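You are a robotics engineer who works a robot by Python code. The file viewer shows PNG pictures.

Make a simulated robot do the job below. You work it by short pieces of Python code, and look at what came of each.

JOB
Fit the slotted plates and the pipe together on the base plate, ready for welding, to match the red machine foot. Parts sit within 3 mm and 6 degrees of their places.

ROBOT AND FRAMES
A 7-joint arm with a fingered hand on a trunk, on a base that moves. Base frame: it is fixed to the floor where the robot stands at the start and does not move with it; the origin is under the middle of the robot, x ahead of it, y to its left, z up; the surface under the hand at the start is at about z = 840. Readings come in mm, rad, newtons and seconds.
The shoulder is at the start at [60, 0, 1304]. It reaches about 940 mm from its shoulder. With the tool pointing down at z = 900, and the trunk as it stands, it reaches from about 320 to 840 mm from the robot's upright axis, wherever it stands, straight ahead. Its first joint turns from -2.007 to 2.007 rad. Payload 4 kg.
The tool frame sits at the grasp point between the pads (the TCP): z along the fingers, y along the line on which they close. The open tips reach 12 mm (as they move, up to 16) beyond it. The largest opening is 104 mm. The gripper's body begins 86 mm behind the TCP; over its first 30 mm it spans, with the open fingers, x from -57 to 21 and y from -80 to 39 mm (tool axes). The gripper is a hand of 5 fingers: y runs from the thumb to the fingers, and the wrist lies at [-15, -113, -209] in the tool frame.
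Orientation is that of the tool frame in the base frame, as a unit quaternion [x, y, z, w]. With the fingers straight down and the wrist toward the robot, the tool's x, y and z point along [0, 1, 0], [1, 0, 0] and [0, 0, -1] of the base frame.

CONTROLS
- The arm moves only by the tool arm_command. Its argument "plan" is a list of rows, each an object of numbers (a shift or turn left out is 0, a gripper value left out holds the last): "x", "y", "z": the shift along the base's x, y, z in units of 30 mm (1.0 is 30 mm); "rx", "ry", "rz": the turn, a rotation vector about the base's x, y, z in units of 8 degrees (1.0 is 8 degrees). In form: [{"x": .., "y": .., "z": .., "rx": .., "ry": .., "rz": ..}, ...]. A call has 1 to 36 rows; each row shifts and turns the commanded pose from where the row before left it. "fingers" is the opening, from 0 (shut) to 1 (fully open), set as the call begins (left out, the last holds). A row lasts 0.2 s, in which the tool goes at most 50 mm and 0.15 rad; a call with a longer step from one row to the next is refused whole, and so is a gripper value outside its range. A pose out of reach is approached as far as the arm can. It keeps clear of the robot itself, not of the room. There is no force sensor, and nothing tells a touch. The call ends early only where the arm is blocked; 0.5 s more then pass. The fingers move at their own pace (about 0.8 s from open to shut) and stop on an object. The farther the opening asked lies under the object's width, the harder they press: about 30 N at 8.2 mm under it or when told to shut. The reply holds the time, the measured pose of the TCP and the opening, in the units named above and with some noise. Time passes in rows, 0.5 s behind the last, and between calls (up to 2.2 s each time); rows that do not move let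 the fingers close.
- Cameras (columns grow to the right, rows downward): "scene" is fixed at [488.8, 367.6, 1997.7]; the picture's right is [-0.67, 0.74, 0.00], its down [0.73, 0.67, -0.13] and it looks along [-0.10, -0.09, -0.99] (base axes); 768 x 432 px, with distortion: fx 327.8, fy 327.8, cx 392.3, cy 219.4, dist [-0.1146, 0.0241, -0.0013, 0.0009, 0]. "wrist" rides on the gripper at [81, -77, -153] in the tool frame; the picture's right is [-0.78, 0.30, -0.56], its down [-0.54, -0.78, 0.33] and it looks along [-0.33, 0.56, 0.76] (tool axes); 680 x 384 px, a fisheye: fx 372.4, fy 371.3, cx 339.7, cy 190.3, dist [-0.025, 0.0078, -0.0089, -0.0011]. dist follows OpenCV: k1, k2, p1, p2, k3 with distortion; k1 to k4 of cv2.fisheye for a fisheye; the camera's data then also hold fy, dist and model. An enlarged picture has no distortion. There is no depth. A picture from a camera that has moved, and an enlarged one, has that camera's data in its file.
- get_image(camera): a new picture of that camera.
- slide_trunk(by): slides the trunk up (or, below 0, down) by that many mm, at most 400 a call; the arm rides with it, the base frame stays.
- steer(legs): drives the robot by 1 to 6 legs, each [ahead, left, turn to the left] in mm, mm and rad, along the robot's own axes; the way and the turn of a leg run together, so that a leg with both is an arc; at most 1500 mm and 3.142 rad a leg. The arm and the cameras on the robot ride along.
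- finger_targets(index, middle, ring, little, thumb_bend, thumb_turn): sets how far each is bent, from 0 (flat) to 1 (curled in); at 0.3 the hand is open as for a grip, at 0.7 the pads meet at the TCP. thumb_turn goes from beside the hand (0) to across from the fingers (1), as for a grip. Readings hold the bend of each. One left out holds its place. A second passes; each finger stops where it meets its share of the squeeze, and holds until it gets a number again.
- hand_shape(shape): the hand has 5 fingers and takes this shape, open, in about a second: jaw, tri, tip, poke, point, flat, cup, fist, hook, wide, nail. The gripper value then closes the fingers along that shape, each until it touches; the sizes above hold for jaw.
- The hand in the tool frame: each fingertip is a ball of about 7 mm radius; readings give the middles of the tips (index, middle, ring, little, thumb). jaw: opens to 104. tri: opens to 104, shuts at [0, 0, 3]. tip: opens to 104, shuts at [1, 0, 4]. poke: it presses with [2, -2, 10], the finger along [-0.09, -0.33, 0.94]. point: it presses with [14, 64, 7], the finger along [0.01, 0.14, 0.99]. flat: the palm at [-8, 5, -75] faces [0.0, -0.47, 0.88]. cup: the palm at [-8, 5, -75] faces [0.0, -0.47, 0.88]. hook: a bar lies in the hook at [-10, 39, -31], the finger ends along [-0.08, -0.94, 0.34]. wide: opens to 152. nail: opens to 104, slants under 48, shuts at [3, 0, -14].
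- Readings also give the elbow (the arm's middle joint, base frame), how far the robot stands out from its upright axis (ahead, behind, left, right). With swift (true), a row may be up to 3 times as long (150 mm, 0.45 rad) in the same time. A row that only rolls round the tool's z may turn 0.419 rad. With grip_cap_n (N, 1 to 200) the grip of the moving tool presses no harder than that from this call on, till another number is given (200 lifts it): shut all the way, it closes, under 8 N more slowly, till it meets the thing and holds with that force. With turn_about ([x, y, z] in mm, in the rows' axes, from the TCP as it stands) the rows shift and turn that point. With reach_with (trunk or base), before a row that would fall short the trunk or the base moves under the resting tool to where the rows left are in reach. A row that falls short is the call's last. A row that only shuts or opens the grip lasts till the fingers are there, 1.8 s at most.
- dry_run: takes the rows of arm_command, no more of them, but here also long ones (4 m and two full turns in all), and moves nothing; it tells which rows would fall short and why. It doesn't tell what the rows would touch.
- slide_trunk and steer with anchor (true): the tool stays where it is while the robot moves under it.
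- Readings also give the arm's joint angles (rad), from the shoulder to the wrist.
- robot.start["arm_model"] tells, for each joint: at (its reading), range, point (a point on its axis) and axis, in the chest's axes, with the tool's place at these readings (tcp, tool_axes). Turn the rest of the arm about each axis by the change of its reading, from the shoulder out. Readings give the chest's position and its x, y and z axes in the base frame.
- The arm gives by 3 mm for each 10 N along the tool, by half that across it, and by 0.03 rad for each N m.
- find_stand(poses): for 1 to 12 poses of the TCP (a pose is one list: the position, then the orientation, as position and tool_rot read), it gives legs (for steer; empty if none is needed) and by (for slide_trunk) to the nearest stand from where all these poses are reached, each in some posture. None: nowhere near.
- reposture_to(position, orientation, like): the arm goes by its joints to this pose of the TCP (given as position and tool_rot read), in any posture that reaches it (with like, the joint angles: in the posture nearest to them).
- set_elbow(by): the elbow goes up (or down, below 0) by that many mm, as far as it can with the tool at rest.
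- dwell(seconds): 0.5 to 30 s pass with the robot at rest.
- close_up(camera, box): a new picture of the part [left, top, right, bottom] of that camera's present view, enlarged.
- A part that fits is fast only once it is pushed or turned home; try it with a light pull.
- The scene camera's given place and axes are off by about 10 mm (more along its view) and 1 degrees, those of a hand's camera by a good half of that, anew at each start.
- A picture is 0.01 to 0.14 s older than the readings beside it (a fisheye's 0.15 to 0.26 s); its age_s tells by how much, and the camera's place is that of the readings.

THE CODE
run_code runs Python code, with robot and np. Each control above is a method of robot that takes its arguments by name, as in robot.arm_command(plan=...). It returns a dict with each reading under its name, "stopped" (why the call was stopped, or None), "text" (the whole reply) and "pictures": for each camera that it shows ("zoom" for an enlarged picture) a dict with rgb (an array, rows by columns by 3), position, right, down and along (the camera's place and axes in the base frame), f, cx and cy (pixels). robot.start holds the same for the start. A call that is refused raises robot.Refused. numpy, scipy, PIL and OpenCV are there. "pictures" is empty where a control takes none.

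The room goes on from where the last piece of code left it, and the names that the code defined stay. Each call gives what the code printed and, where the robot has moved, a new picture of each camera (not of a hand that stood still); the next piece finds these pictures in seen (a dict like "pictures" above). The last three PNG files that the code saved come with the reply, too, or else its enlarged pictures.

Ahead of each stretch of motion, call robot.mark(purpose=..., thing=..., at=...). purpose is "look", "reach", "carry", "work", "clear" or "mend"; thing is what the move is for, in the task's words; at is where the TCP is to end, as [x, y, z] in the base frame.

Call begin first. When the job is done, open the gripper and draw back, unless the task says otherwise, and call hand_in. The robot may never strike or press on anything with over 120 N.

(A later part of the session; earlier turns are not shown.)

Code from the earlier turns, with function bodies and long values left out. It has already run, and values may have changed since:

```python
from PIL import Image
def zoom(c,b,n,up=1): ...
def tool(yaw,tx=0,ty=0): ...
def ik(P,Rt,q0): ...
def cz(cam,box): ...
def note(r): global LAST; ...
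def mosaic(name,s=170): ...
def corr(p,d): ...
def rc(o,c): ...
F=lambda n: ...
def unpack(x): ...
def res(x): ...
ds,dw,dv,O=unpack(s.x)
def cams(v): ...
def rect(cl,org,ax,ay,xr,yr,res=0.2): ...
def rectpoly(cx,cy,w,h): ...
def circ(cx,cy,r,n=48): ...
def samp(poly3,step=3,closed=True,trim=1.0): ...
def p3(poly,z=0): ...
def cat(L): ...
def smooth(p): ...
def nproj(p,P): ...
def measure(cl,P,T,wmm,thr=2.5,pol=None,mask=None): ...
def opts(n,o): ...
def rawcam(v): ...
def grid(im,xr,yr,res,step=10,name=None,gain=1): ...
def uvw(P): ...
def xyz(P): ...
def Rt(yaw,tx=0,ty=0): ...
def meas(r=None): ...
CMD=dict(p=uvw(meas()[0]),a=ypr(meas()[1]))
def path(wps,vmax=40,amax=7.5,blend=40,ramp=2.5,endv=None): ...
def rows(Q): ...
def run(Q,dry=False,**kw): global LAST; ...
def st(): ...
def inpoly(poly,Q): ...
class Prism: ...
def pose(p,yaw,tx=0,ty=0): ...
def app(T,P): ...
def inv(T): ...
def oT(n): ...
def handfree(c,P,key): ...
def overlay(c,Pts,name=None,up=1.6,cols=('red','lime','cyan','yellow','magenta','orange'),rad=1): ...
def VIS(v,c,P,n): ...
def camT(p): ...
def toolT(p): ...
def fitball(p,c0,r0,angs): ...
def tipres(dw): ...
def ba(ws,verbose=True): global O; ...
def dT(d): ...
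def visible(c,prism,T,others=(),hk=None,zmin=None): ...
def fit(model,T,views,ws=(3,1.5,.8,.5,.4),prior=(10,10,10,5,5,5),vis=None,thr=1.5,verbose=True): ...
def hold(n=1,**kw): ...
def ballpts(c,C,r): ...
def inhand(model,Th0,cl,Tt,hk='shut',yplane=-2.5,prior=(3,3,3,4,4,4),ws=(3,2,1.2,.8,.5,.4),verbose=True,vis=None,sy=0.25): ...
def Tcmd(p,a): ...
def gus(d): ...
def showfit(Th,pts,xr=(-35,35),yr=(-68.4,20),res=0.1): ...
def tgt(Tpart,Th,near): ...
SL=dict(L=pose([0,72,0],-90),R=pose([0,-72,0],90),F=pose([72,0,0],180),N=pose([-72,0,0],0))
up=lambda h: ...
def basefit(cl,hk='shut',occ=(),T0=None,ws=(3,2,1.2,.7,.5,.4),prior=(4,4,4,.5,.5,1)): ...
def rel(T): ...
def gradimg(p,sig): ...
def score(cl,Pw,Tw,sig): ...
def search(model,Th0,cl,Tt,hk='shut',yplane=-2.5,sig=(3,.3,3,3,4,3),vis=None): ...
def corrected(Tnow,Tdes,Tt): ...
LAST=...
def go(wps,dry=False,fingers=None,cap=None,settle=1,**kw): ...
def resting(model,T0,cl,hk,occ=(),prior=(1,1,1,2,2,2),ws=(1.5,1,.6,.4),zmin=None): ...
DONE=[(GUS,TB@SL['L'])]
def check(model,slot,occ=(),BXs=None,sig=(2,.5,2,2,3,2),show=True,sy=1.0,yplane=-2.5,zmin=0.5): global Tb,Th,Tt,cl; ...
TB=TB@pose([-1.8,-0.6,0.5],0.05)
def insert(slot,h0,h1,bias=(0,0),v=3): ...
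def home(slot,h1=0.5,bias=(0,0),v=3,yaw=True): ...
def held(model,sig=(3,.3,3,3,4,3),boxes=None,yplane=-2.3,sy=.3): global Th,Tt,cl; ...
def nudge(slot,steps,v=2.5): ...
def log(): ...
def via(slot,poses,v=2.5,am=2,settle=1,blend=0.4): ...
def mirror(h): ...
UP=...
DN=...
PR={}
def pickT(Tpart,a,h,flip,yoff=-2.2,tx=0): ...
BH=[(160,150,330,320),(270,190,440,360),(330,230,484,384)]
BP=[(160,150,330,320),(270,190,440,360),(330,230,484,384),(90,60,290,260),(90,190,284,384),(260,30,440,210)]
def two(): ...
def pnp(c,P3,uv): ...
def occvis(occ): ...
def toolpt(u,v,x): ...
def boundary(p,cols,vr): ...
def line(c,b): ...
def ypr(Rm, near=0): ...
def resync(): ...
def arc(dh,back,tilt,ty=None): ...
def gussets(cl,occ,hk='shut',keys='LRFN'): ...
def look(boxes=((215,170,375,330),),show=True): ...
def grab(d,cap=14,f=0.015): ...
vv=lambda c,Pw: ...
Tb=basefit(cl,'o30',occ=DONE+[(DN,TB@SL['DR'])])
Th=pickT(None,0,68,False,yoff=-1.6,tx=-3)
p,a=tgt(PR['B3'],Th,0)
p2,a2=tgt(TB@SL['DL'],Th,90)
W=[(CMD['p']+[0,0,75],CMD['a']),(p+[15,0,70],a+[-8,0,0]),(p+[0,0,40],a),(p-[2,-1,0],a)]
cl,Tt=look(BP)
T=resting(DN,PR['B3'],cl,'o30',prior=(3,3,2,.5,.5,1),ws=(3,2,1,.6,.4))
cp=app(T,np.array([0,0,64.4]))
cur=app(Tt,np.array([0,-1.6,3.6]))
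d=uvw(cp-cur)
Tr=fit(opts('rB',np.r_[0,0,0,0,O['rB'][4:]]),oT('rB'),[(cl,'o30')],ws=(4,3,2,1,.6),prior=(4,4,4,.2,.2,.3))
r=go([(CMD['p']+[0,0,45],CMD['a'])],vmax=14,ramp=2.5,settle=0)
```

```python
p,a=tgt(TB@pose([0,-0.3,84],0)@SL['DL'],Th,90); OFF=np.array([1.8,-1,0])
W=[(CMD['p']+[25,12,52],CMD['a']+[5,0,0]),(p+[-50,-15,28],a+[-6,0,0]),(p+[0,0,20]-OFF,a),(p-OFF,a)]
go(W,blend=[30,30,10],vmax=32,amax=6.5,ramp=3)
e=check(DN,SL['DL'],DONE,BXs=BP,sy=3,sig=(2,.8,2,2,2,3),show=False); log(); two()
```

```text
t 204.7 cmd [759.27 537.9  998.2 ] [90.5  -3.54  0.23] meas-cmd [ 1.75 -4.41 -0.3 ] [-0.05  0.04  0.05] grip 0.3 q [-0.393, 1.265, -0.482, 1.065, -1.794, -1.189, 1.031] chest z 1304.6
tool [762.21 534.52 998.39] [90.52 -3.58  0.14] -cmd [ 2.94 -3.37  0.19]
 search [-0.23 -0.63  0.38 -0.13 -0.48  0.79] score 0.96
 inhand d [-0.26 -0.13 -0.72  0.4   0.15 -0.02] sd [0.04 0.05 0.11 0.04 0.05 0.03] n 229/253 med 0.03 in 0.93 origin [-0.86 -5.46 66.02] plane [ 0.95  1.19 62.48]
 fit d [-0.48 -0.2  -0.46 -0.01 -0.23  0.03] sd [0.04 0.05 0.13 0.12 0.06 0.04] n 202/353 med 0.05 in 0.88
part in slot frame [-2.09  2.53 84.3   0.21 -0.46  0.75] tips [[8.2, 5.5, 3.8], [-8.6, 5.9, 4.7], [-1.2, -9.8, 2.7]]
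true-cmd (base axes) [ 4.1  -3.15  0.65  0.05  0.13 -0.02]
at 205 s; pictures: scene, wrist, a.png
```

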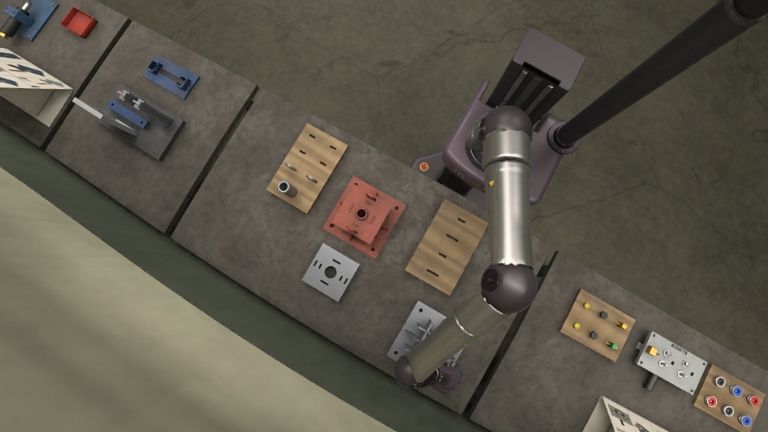

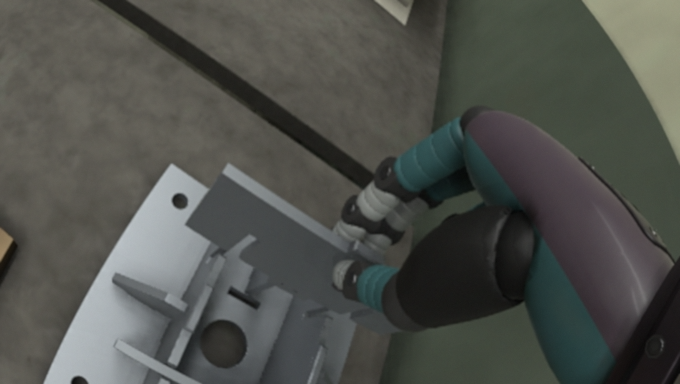

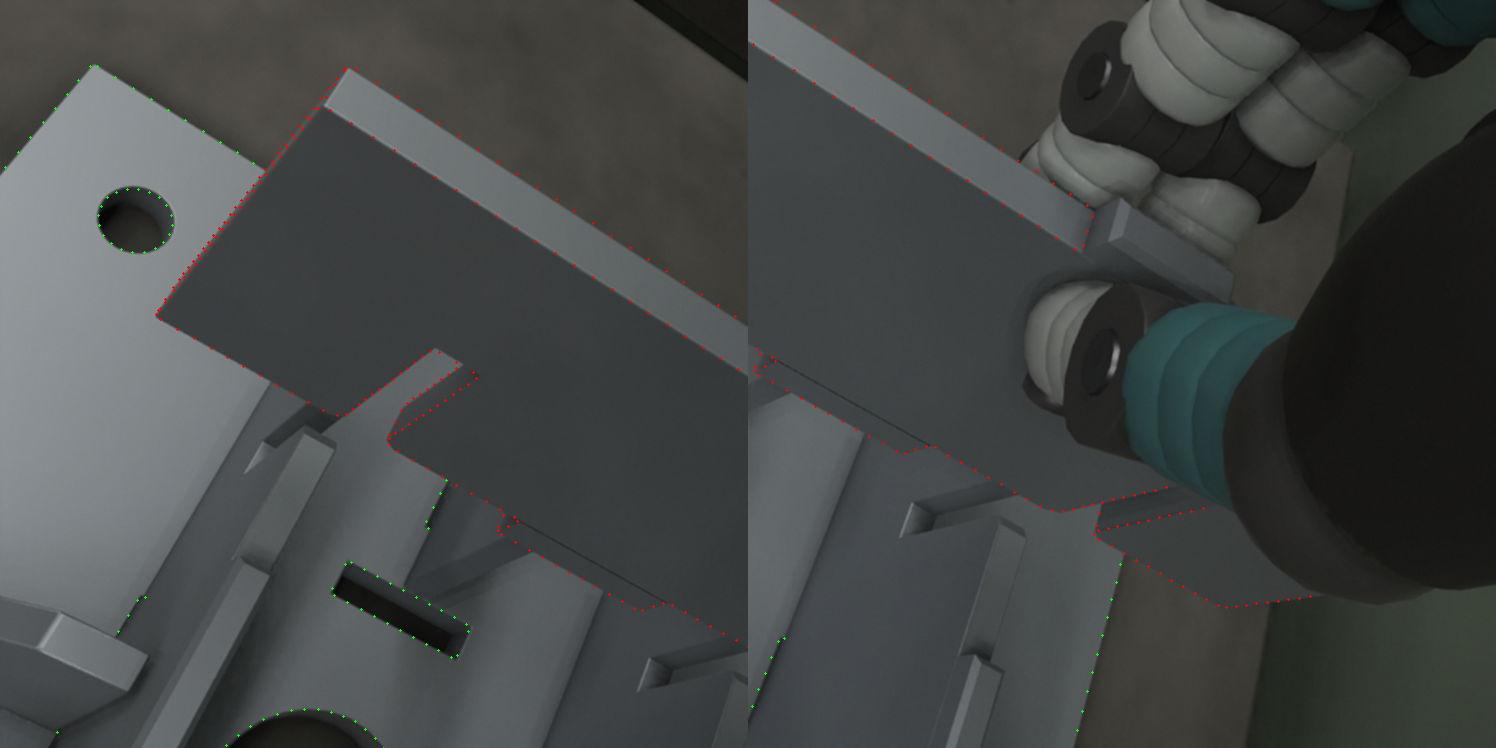

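```python
via(SL['DL'],[(0,0.4,78,0,0,-0.1),(0,0.4,72.5,0,0,-0.1)],v=3.5,am=1.2,blend=2)
e=check(DN,SL['DL'],DONE,BXs=BP,sy=3,sig=(1.5,.8,1.5,1.5,1.5,2),show=False); log(); two()
for k in('UF','UN'):
    T=resting(UP,Tb@SL[k],cl,'shut',occ=DONE[:4]+DONE[6:]+[(DN,Tt@Th)],prior=(1,1,.2,2,.2,2),ws=(1,.6,.4)); print(k,rel(inv(Tb@SL[k])@T))
```

```text
t 206.1 cmd [756.74 539.84 986.39] [89.67 -3.74 -0.23] meas-cmd [ 2.13 -1.35  0.11] [-0.03 -0.05  0.17] grip 0.3 q [-0.4, 1.278, -0.469, 1.086, -1.77, -1.155, 1.009] chest z 1304.6
tool [759.08 538.18 984.78] [89.51 -3.77 -0.15] -cmd [ 2.34 -1.66 -1.61]
 search [ 0.09 -0.84  0.24 -0.41 -0.17  0.03] score 0.94
 inhand d [-0.13  0.07 -0.23  0.37  0.03 -0.  ] sd [0.04 0.05 0.12 0.04 0.05 0.03] n 235/253 med 0.04 in 0.93 origin [-0.71 -5.43 66.01] plane [ 0.95  1.18 62.47]
 fit d [-0.42  0.16 -2.51  0.04 -0.1   0.02] sd [0.04 0.05 0.13 0.12 0.06 0.04] n 198/347 med 0.05 in 0.87
part in slot frame [ 1.22 -1.   72.72  0.03 -0.18 -0.23] tips [[8.2, 5.5, 3.8], [-8.6, 5.9, 4.7], [-1.2, -9.8, 2.7]]
true-cmd (base axes) [ 3.04 -1.69  0.87 -0.02  0.18 -0.18]
 fit d [-0.1   0.17 -0.04 -0.02  0.    0.09] sd [0.14 0.11 0.19 0.09 0.16 0.11] n 88/224 med 0.06 in 0.91
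UF [-0.1   0.17 -0.04 -0.02  0.    0.09]
 fit d [0.4  0.06 0.04 0.1  0.01 0.64] sd [0.18 0.05 0.18 0.05 0.16 0.04] n 141/220 med 0.06 in 0.88
UN [0.4  0.06 0.04 0.1  0.01 0.64]
at 206 s; pictures: scene, wrist, a.png
```

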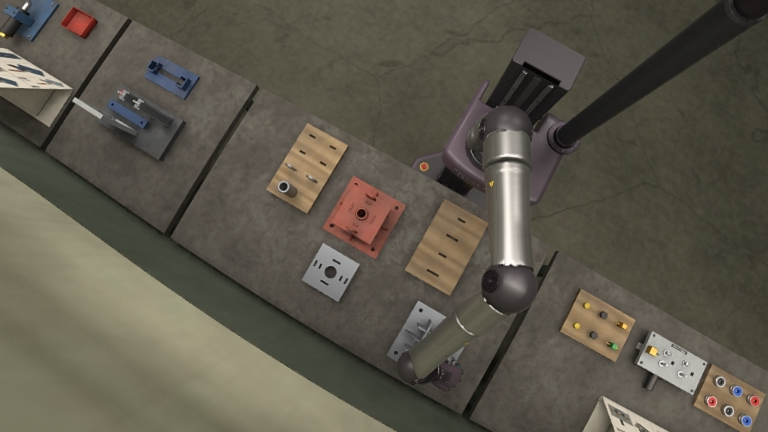

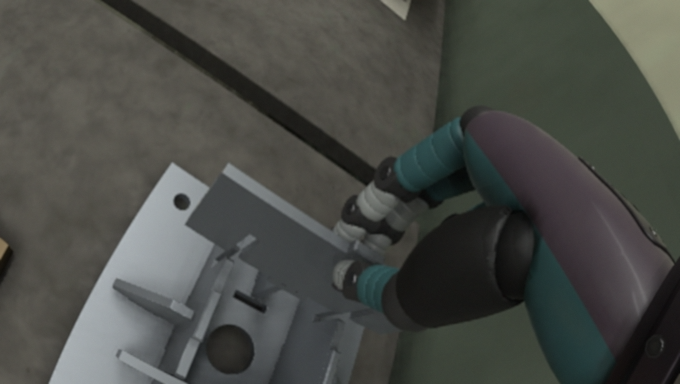

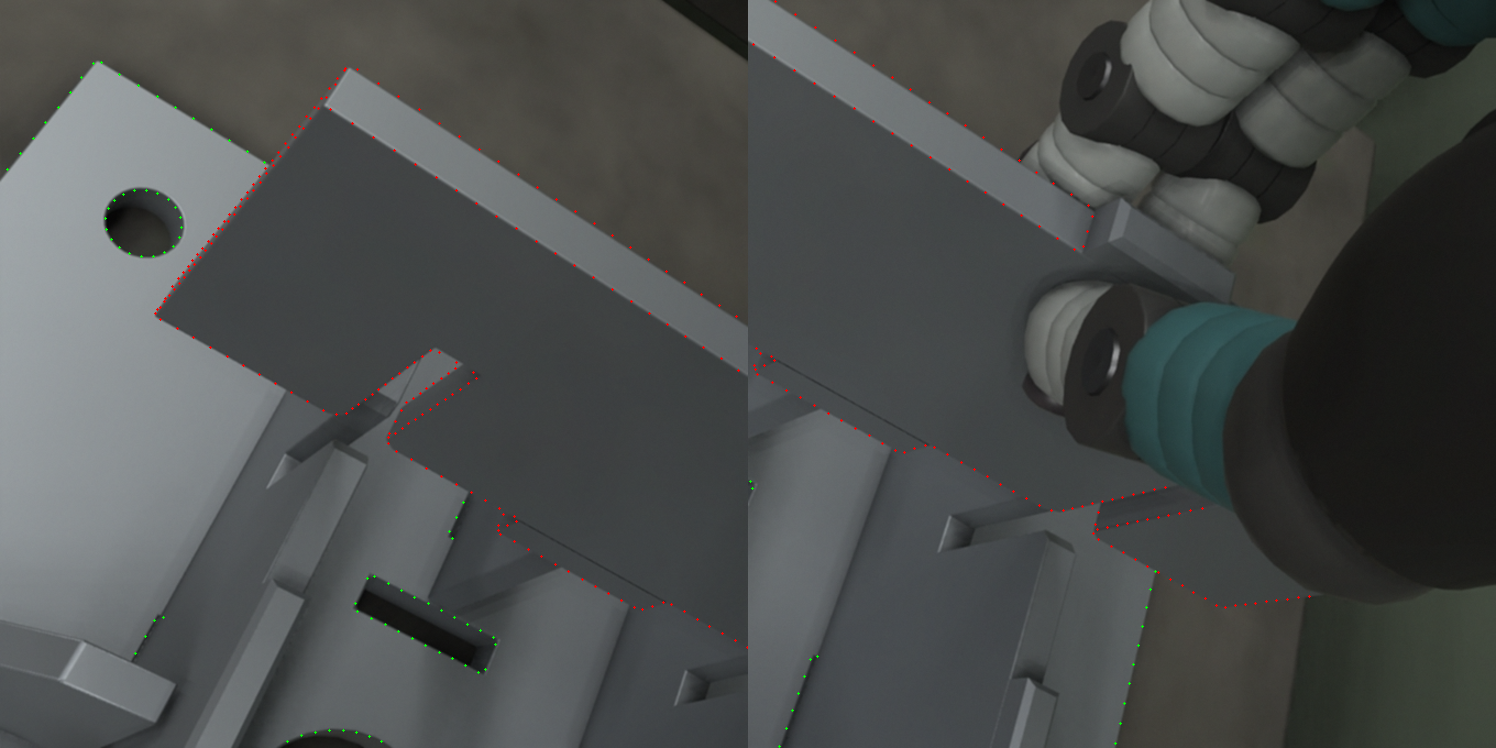

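```python
nudge(SL['DL'],[(-1.1,1.4,-1),(-1.1,1.4,-5)],v=2)
e=check(DN,SL['DL'],DONE,BXs=BP,sy=3,sig=(1.5,.8,1.5,1.5,1.5,2),show=False); log(); two()
```

```text
t 207.4 cmd [757.83 538.42 981.39] [89.67 -3.74 -0.23] meas-cmd [ 0.76 -1.2  -0.49] [-0.03 -0.05  0.17] grip 0.3 q [-0.393, 1.29, -0.468, 1.077, -1.766, -1.154, 1.004] chest z 1304.6
tool [759.1  536.24 980.63] [89.49 -3.72 -0.1 ] -cmd [ 1.27 -2.18 -0.76]
 search [-0.11 -0.8   0.34 -0.18 -0.32  0.05] score 0.93
 inhand d [-0.16 -0.12 -0.35  0.24  0.24 -0.04] sd [0.04 0.05 0.12 0.04 0.05 0.03] n 228/251 med 0.03 in 0.94 origin [-0.63 -5.49 66.02] plane [ 0.96  1.18 62.47]
 fit d [-1.84 -0.16  0.18 -0.02 -0.03 -0.03] sd [0.04 0.06 0.13 0.12 0.07 0.04] n 184/332 med 0.05 in 0.91
part in slot frame [ 0.01  0.81 65.92  0.09 -0.24 -0.2 ] tips [[8.2, 5.5, 3.8], [-8.6, 5.9, 4.7], [-1.2, -9.8, 2.7]]
true-cmd (base axes) [ 3.2  -2.04 -0.92 -0.01  0.16 -0.15]
at 207 s; pictures: scene, wrist, a.png
```

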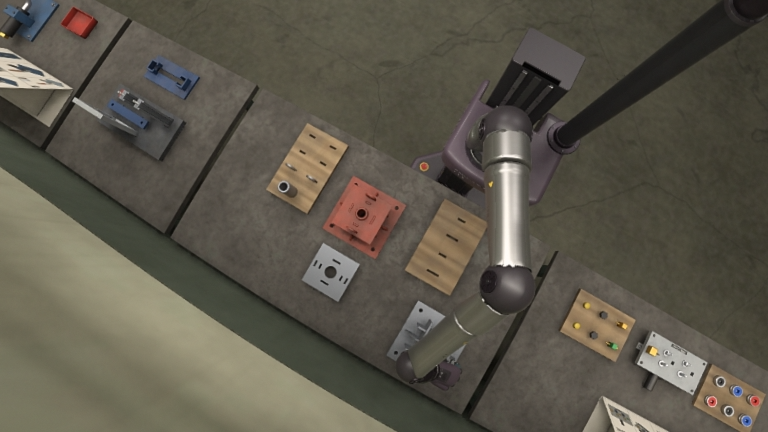

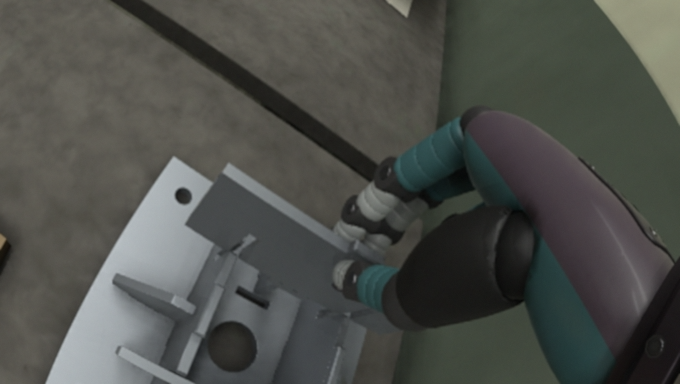

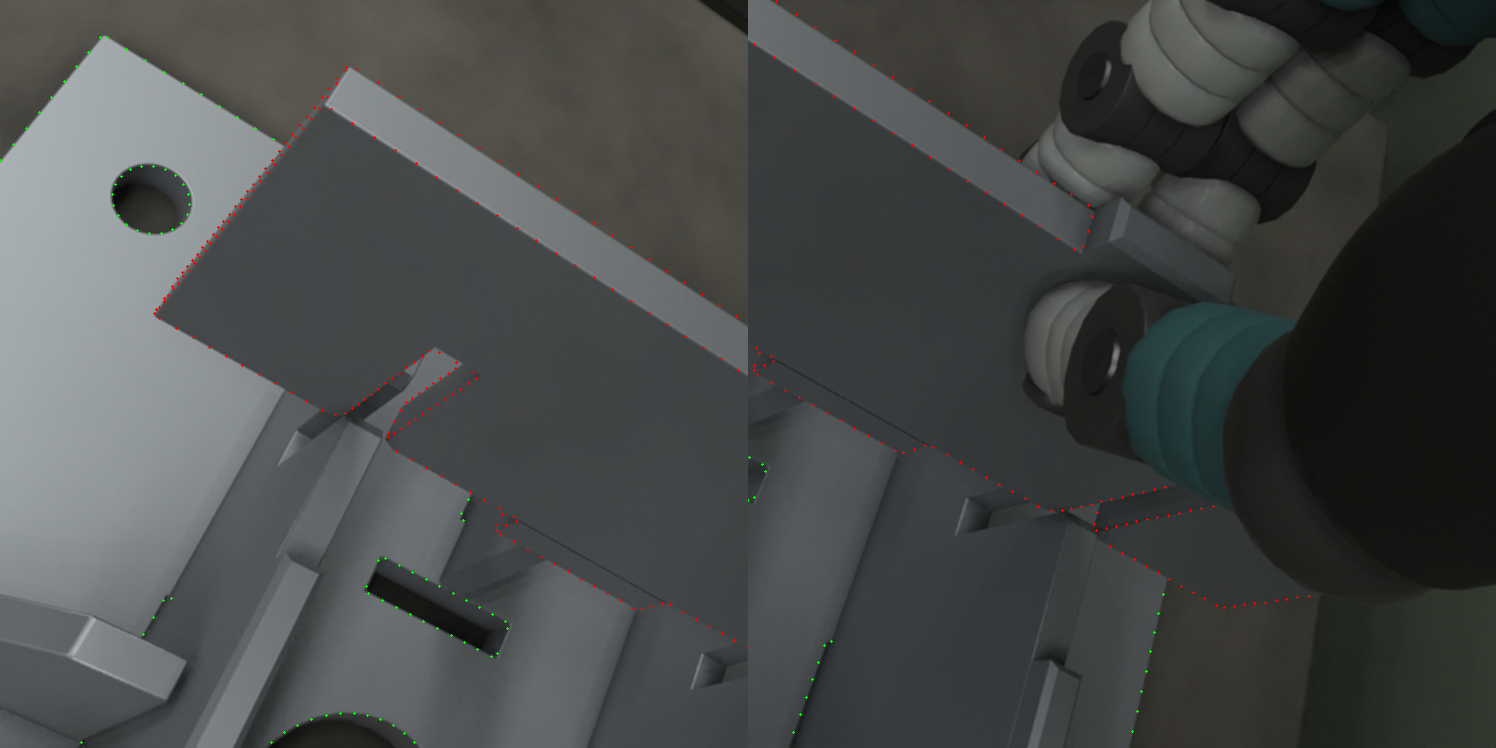

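```python
import inspect
print(SL['DL'], len(DONE))
robot.mark(purpose='carry',thing='slotted plate',at=[float(v) for v in xyz(CMD['p']+np.array([0,0,-65]))])
nudge(SL['DL'],[(0,-0.3,-5),(0,-0.4,-26.5)],v=5)
print(uvw(meas()[0])-CMD['p'])
e=check(DN,SL['DL'],DONE,BXs=BP,sy=0.05,yplane=-1.3); two()
```

```text
[[-1. -0.  0.  0.]
 [ 0. -1.  0. 42.]
 [ 0.  0.  1.  0.]
 [ 0.  0.  0.  1.]] 7
t 209.1 cmd [757.85 538.82 954.89] [89.67 -3.74 -0.23] meas-cmd [ 3.12 -2.85  0.31] [-0.03 -0.16  0.15] grip 0.3 q [-0.382, 1.347, -0.456, 1.038, -1.751, -1.134, 0.988] chest z 1304.6
[ 3.12 -2.85  0.31]
tool [760.74 536.74 954.39] [89.51 -3.81 -0.25] -cmd [ 2.9  -2.08 -0.5 ]
 search [-0.05  0.03 -0.19 -0.1   0.33 -0.09] score 0.96
 inhand d [ 0.15  0.1   0.13  0.12 -0.09  0.04] sd [0.04 0.04 0.09 0.04 0.05 0.03] n 191/211 med 0.03 in 0.94 origin [-0.89 -5.51 66.07] plane [ 0.98  0.01 62.61]
 fit d [-0.16 -0.14 -1.17  0.03 -0.18 -0.01] sd [0.04 0.06 0.13 0.12 0.07 0.04] n 170/321 med 0.05 in 0.91
part in slot frame [-0.5   0.15 40.95  0.06 -0.01 -0.26] tips [[8.2, 5.5, 3.8], [-8.6, 5.9, 4.7], [-1.2, -9.8, 2.7]]
at 209 s; pictures: scene, wrist, a.png
```

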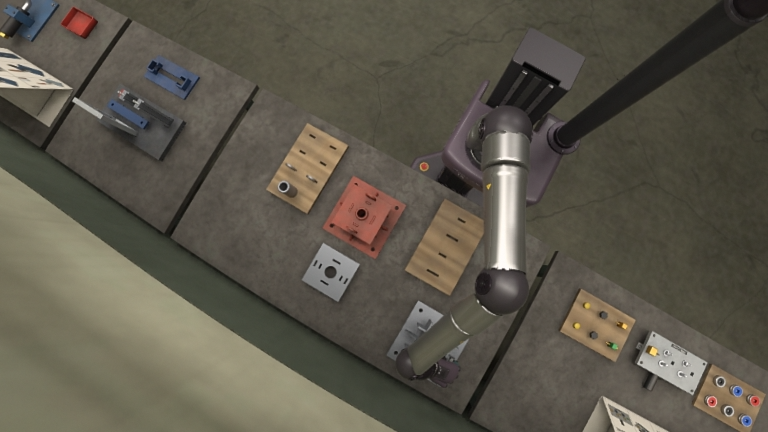

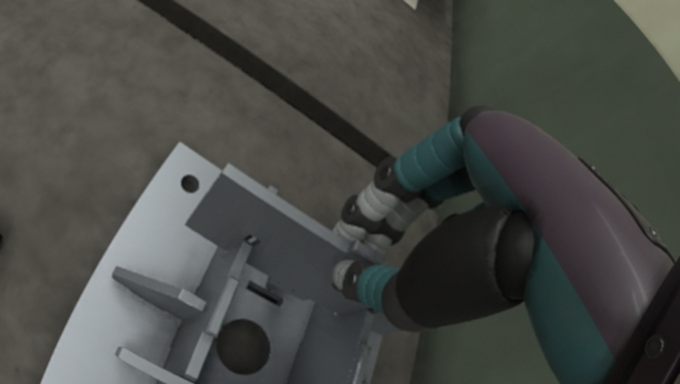

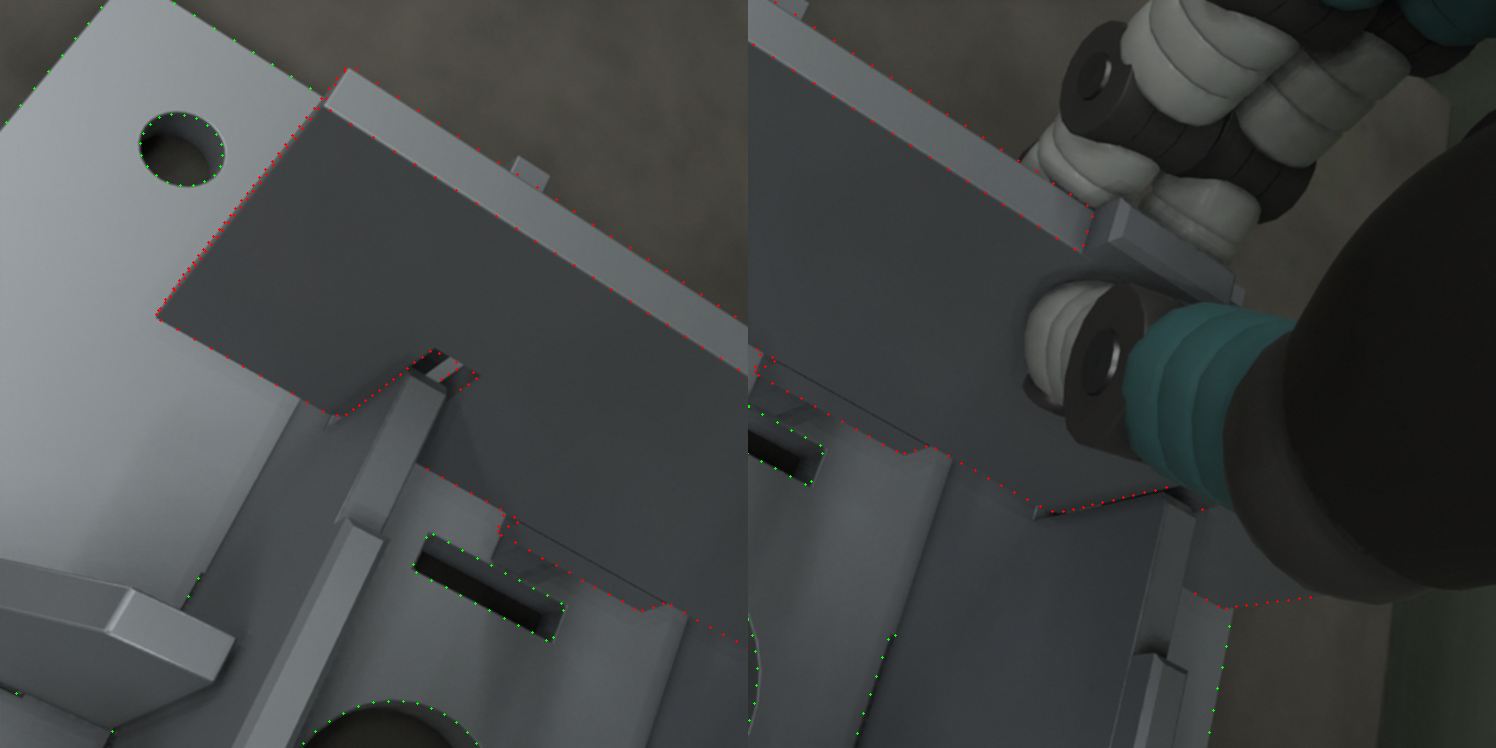

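```python
nudge(SL['DL'],[(0.3,-0.2,-2),(0.3,-0.2,-11)],v=3)
d=uvw(meas()[0])-CMD['p']; print(d)
if d[2]<1.0:
    nudge(SL['DL'],[(0,0,-17)],v=4)
e=check(DN,SL['DL'],DONE,BXs=BP,sy=0.05,yplane=-1.3); two()
```

```text
t 210.4 cmd [757.59 539.02 943.89] [89.67 -3.74 -0.23] meas-cmd [ 2.07 -0.71 -0.49] [-0.03 -0.16  0.15] grip 0.3 q [-0.379, 1.368, -0.449, 1.03, -1.742, -1.124, 0.976] chest z 1304.6
[ 2.07 -0.71 -0.49]
t 212.1 cmd [757.64 539.03 926.89] [89.67 -3.74 -0.23] meas-cmd [ 0.57 -1.21 -0.19] [-0.03 -0.16  0.15] grip 0.3 q [-0.372, 1.407, -0.443, 1.002, -1.733, -1.114, 0.967] chest z 1304.7
tool [758.35 537.65 926.1 ] [89.5  -3.79 -0.15] -cmd [ 0.71 -1.38 -0.79]
 search [ 0.03 -0.01 -0.42 -1.24 -0.09 -0.21] score 0.97
 inhand d [ 0.14  0.24  0.34  0.26 -0.2   0.2 ] sd [0.04 0.04 0.11 0.04 0.05 0.05] n 172/181 med 0.04 in 0.97 origin [-0.64 -4.41 66.22] plane [ 1.03  0.04 62.69]
 fit d [-2.22  1.12 -0.95 -0.08 -0.12 -0.04] sd [0.06 0.07 0.14 0.09 0.11 0.05] n 137/289 med 0.05 in 0.95
part in slot frame [ 0.36 -0.49 12.44 -1.   -0.34 -0.24] tips [[8.2, 5.5, 3.8], [-7.3, 6.1, 5.4], [-1.2, -9.8, 2.7]]
at 212 s; pictures: scene, wrist, a.png
```

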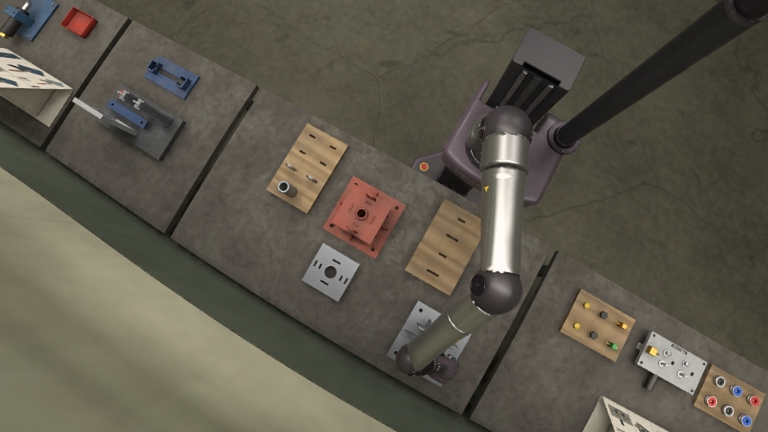

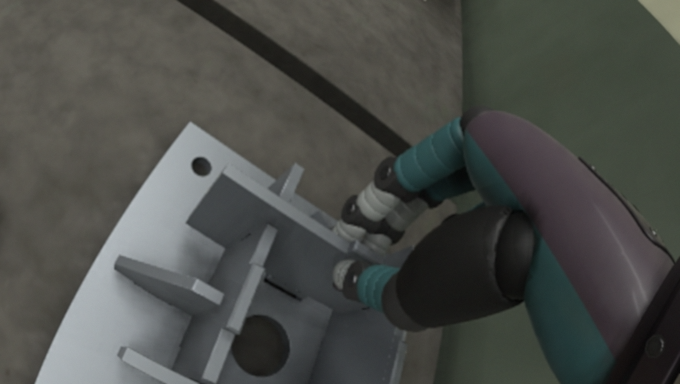

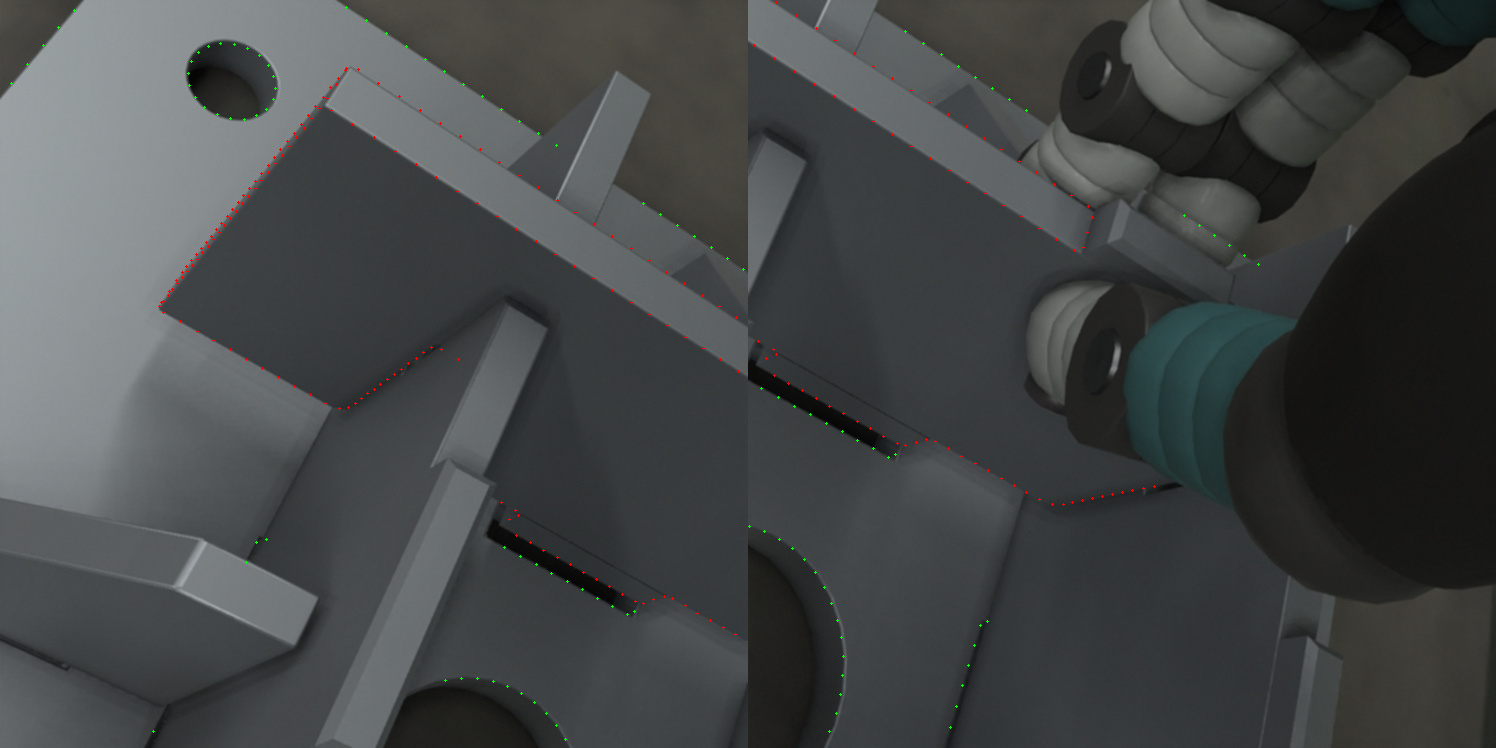

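```python
nudge(SL['DL'],[(-0.2,0.5,-0.7),(-0.2,0.5,-5.5)],v=2)
e=check(DN,SL['DL'],DONE,BXs=BP,sy=0.05,yplane=-1.1); two()
```

```text
t 213.2 cmd [757.84 538.52 921.39] [89.67 -3.74 -0.23] meas-cmd [ 1.29 -1.63  0.21] [-0.03 -0.16  0.15] grip 0.3 q [-0.368, 1.422, -0.442, 0.988, -1.73, -1.112, 0.967] chest z 1304.7
tool [761.21 537.34 919.89] [89.59 -3.82 -0.24] -cmd [ 3.37 -1.18 -1.51]
 search [ 0.34  0.17 -0.51  0.45  0.08 -0.14] score 0.99
 inhand d [ 0.36  0.17 -0.02  0.31 -0.22  0.14] sd [0.04 0.04 0.1  0.04 0.05 0.04] n 162/167 med 0.04 in 0.96 origin [-0.02 -5.09 66.71] plane [ 0.57  0.01 63.23]
 fit d [ 0.22  0.84 -1.73 -0.04 -0.11  0.03] sd [0.05 0.06 0.14 0.08 0.1  0.05] n 138/274 med 0.04 in 0.96
part in slot frame [ 0.4   0.08  6.44 -0.24 -0.37 -0.23] tips [[8.2, 5.5, 3.8], [-7.3, 6.1, 5.4], [-1.2, -9.8, 2.7]]
at 213 s; pictures: scene, wrist, a.png
```

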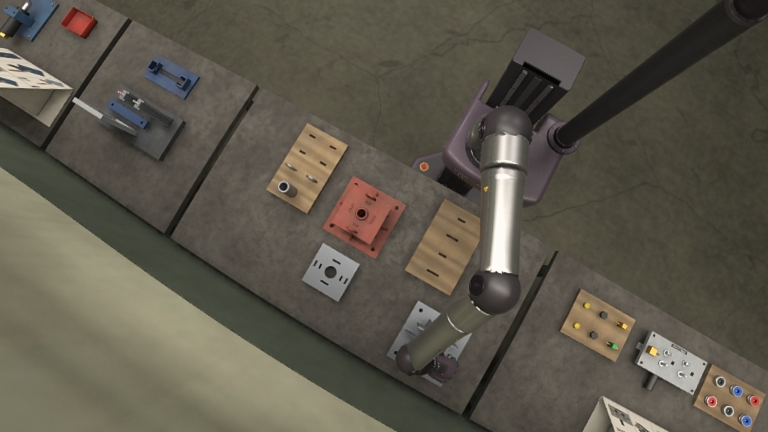

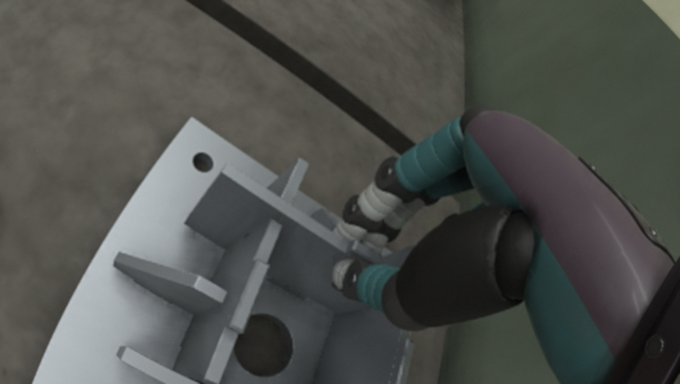

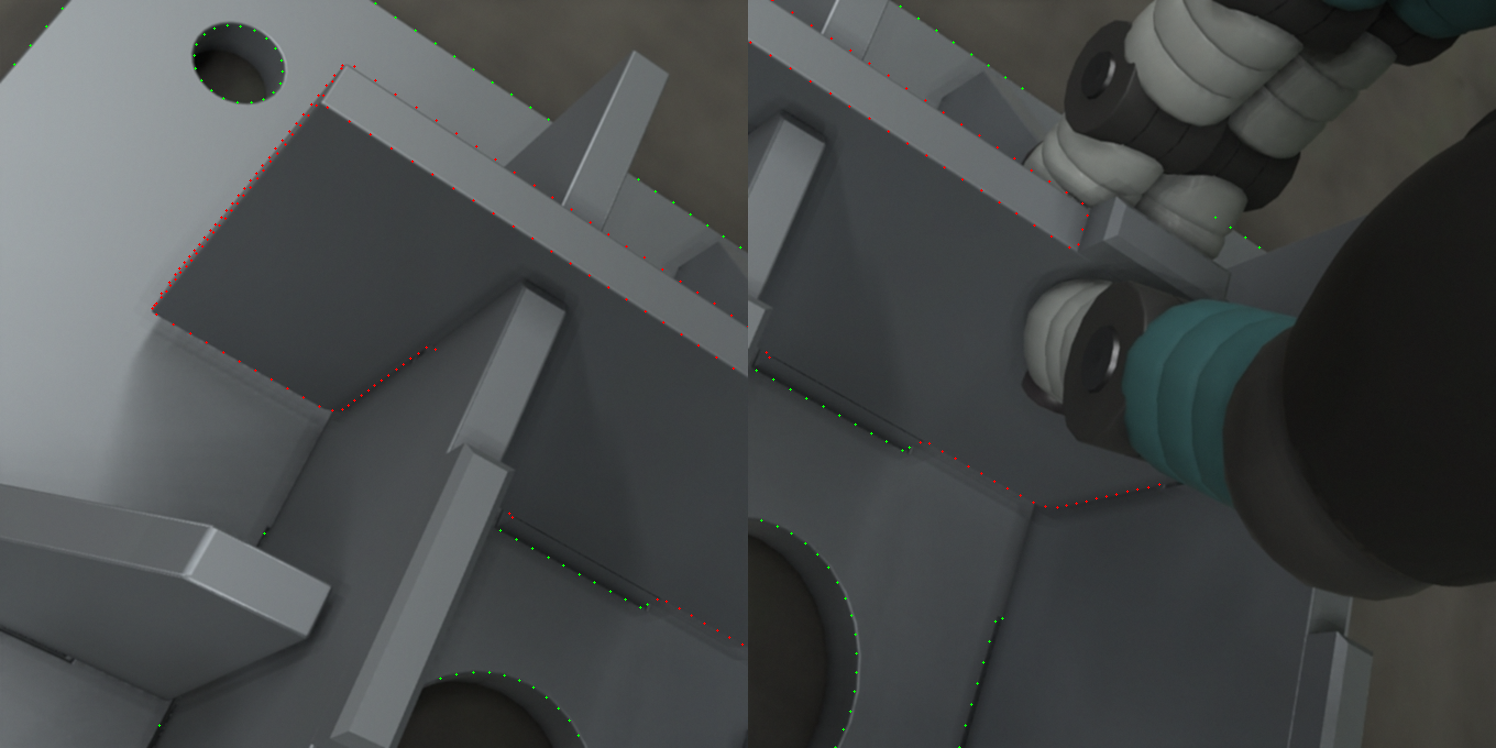

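```python
nudge(SL['DL'],[(0,0,-5.4)],v=2.5)
e=check(DN,SL['DL'],DONE,BXs=BP,sy=0.05,yplane=-1.1,show=False)
Tb0=Tb.copy(); Tt0=Tt.copy()
if e[2]<2.5:
    robot.mark(purpose='clear',thing='slotted plate',at=[float(v) for v in xyz(CMD['p']+np.array([0,0,60]))])
    hold(1,fingers=0.27)
    DONE.append((DN,TB@SL['DL']))
    cl,Tt=look(BP); Tb=basefit(cl,occ=DONE)
    print('tool in base before',(inv(Tb0)@Tt0)[:3,3],'after',(inv(Tb)@Tt)[:3,3])
    Tr=resting(DN,Tb@SL['DL'],cl,'o30',DONE[:-1]); print(rel(inv(Tb@SL['DL'])@Tr))
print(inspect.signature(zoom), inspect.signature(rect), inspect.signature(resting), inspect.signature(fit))
p=zoom('scene',[295,235,370,310],'a.png',2)
```

```text
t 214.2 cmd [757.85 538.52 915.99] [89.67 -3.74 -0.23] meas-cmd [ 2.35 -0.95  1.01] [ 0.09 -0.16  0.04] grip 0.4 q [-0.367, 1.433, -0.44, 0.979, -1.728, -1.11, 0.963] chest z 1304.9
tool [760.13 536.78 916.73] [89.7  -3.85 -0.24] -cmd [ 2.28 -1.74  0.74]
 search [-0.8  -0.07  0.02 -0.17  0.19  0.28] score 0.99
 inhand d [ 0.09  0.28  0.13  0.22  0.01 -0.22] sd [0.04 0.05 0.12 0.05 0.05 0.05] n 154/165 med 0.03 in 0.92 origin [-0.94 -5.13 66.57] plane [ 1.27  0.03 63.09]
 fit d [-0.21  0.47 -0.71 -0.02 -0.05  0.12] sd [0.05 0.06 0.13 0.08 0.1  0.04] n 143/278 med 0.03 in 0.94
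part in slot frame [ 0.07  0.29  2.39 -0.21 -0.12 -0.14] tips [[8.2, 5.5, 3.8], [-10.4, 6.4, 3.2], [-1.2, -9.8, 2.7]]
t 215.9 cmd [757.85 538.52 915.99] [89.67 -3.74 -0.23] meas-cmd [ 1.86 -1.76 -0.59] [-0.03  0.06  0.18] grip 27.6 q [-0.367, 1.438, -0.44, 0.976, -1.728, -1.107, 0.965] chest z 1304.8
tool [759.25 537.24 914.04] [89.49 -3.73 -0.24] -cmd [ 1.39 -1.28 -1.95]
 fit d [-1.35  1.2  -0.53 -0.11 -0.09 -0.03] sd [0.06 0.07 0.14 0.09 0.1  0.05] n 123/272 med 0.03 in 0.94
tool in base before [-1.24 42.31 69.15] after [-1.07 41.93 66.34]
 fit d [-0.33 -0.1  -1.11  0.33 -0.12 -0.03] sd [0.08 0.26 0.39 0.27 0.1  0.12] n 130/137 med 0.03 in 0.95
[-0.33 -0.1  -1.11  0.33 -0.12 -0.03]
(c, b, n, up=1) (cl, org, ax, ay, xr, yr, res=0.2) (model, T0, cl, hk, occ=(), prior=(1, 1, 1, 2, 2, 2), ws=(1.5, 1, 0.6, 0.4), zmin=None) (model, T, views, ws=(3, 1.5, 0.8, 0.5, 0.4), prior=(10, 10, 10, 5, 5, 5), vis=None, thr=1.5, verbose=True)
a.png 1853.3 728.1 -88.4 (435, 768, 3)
at 216 s; pictures: scene, wrist, a.png.png
```

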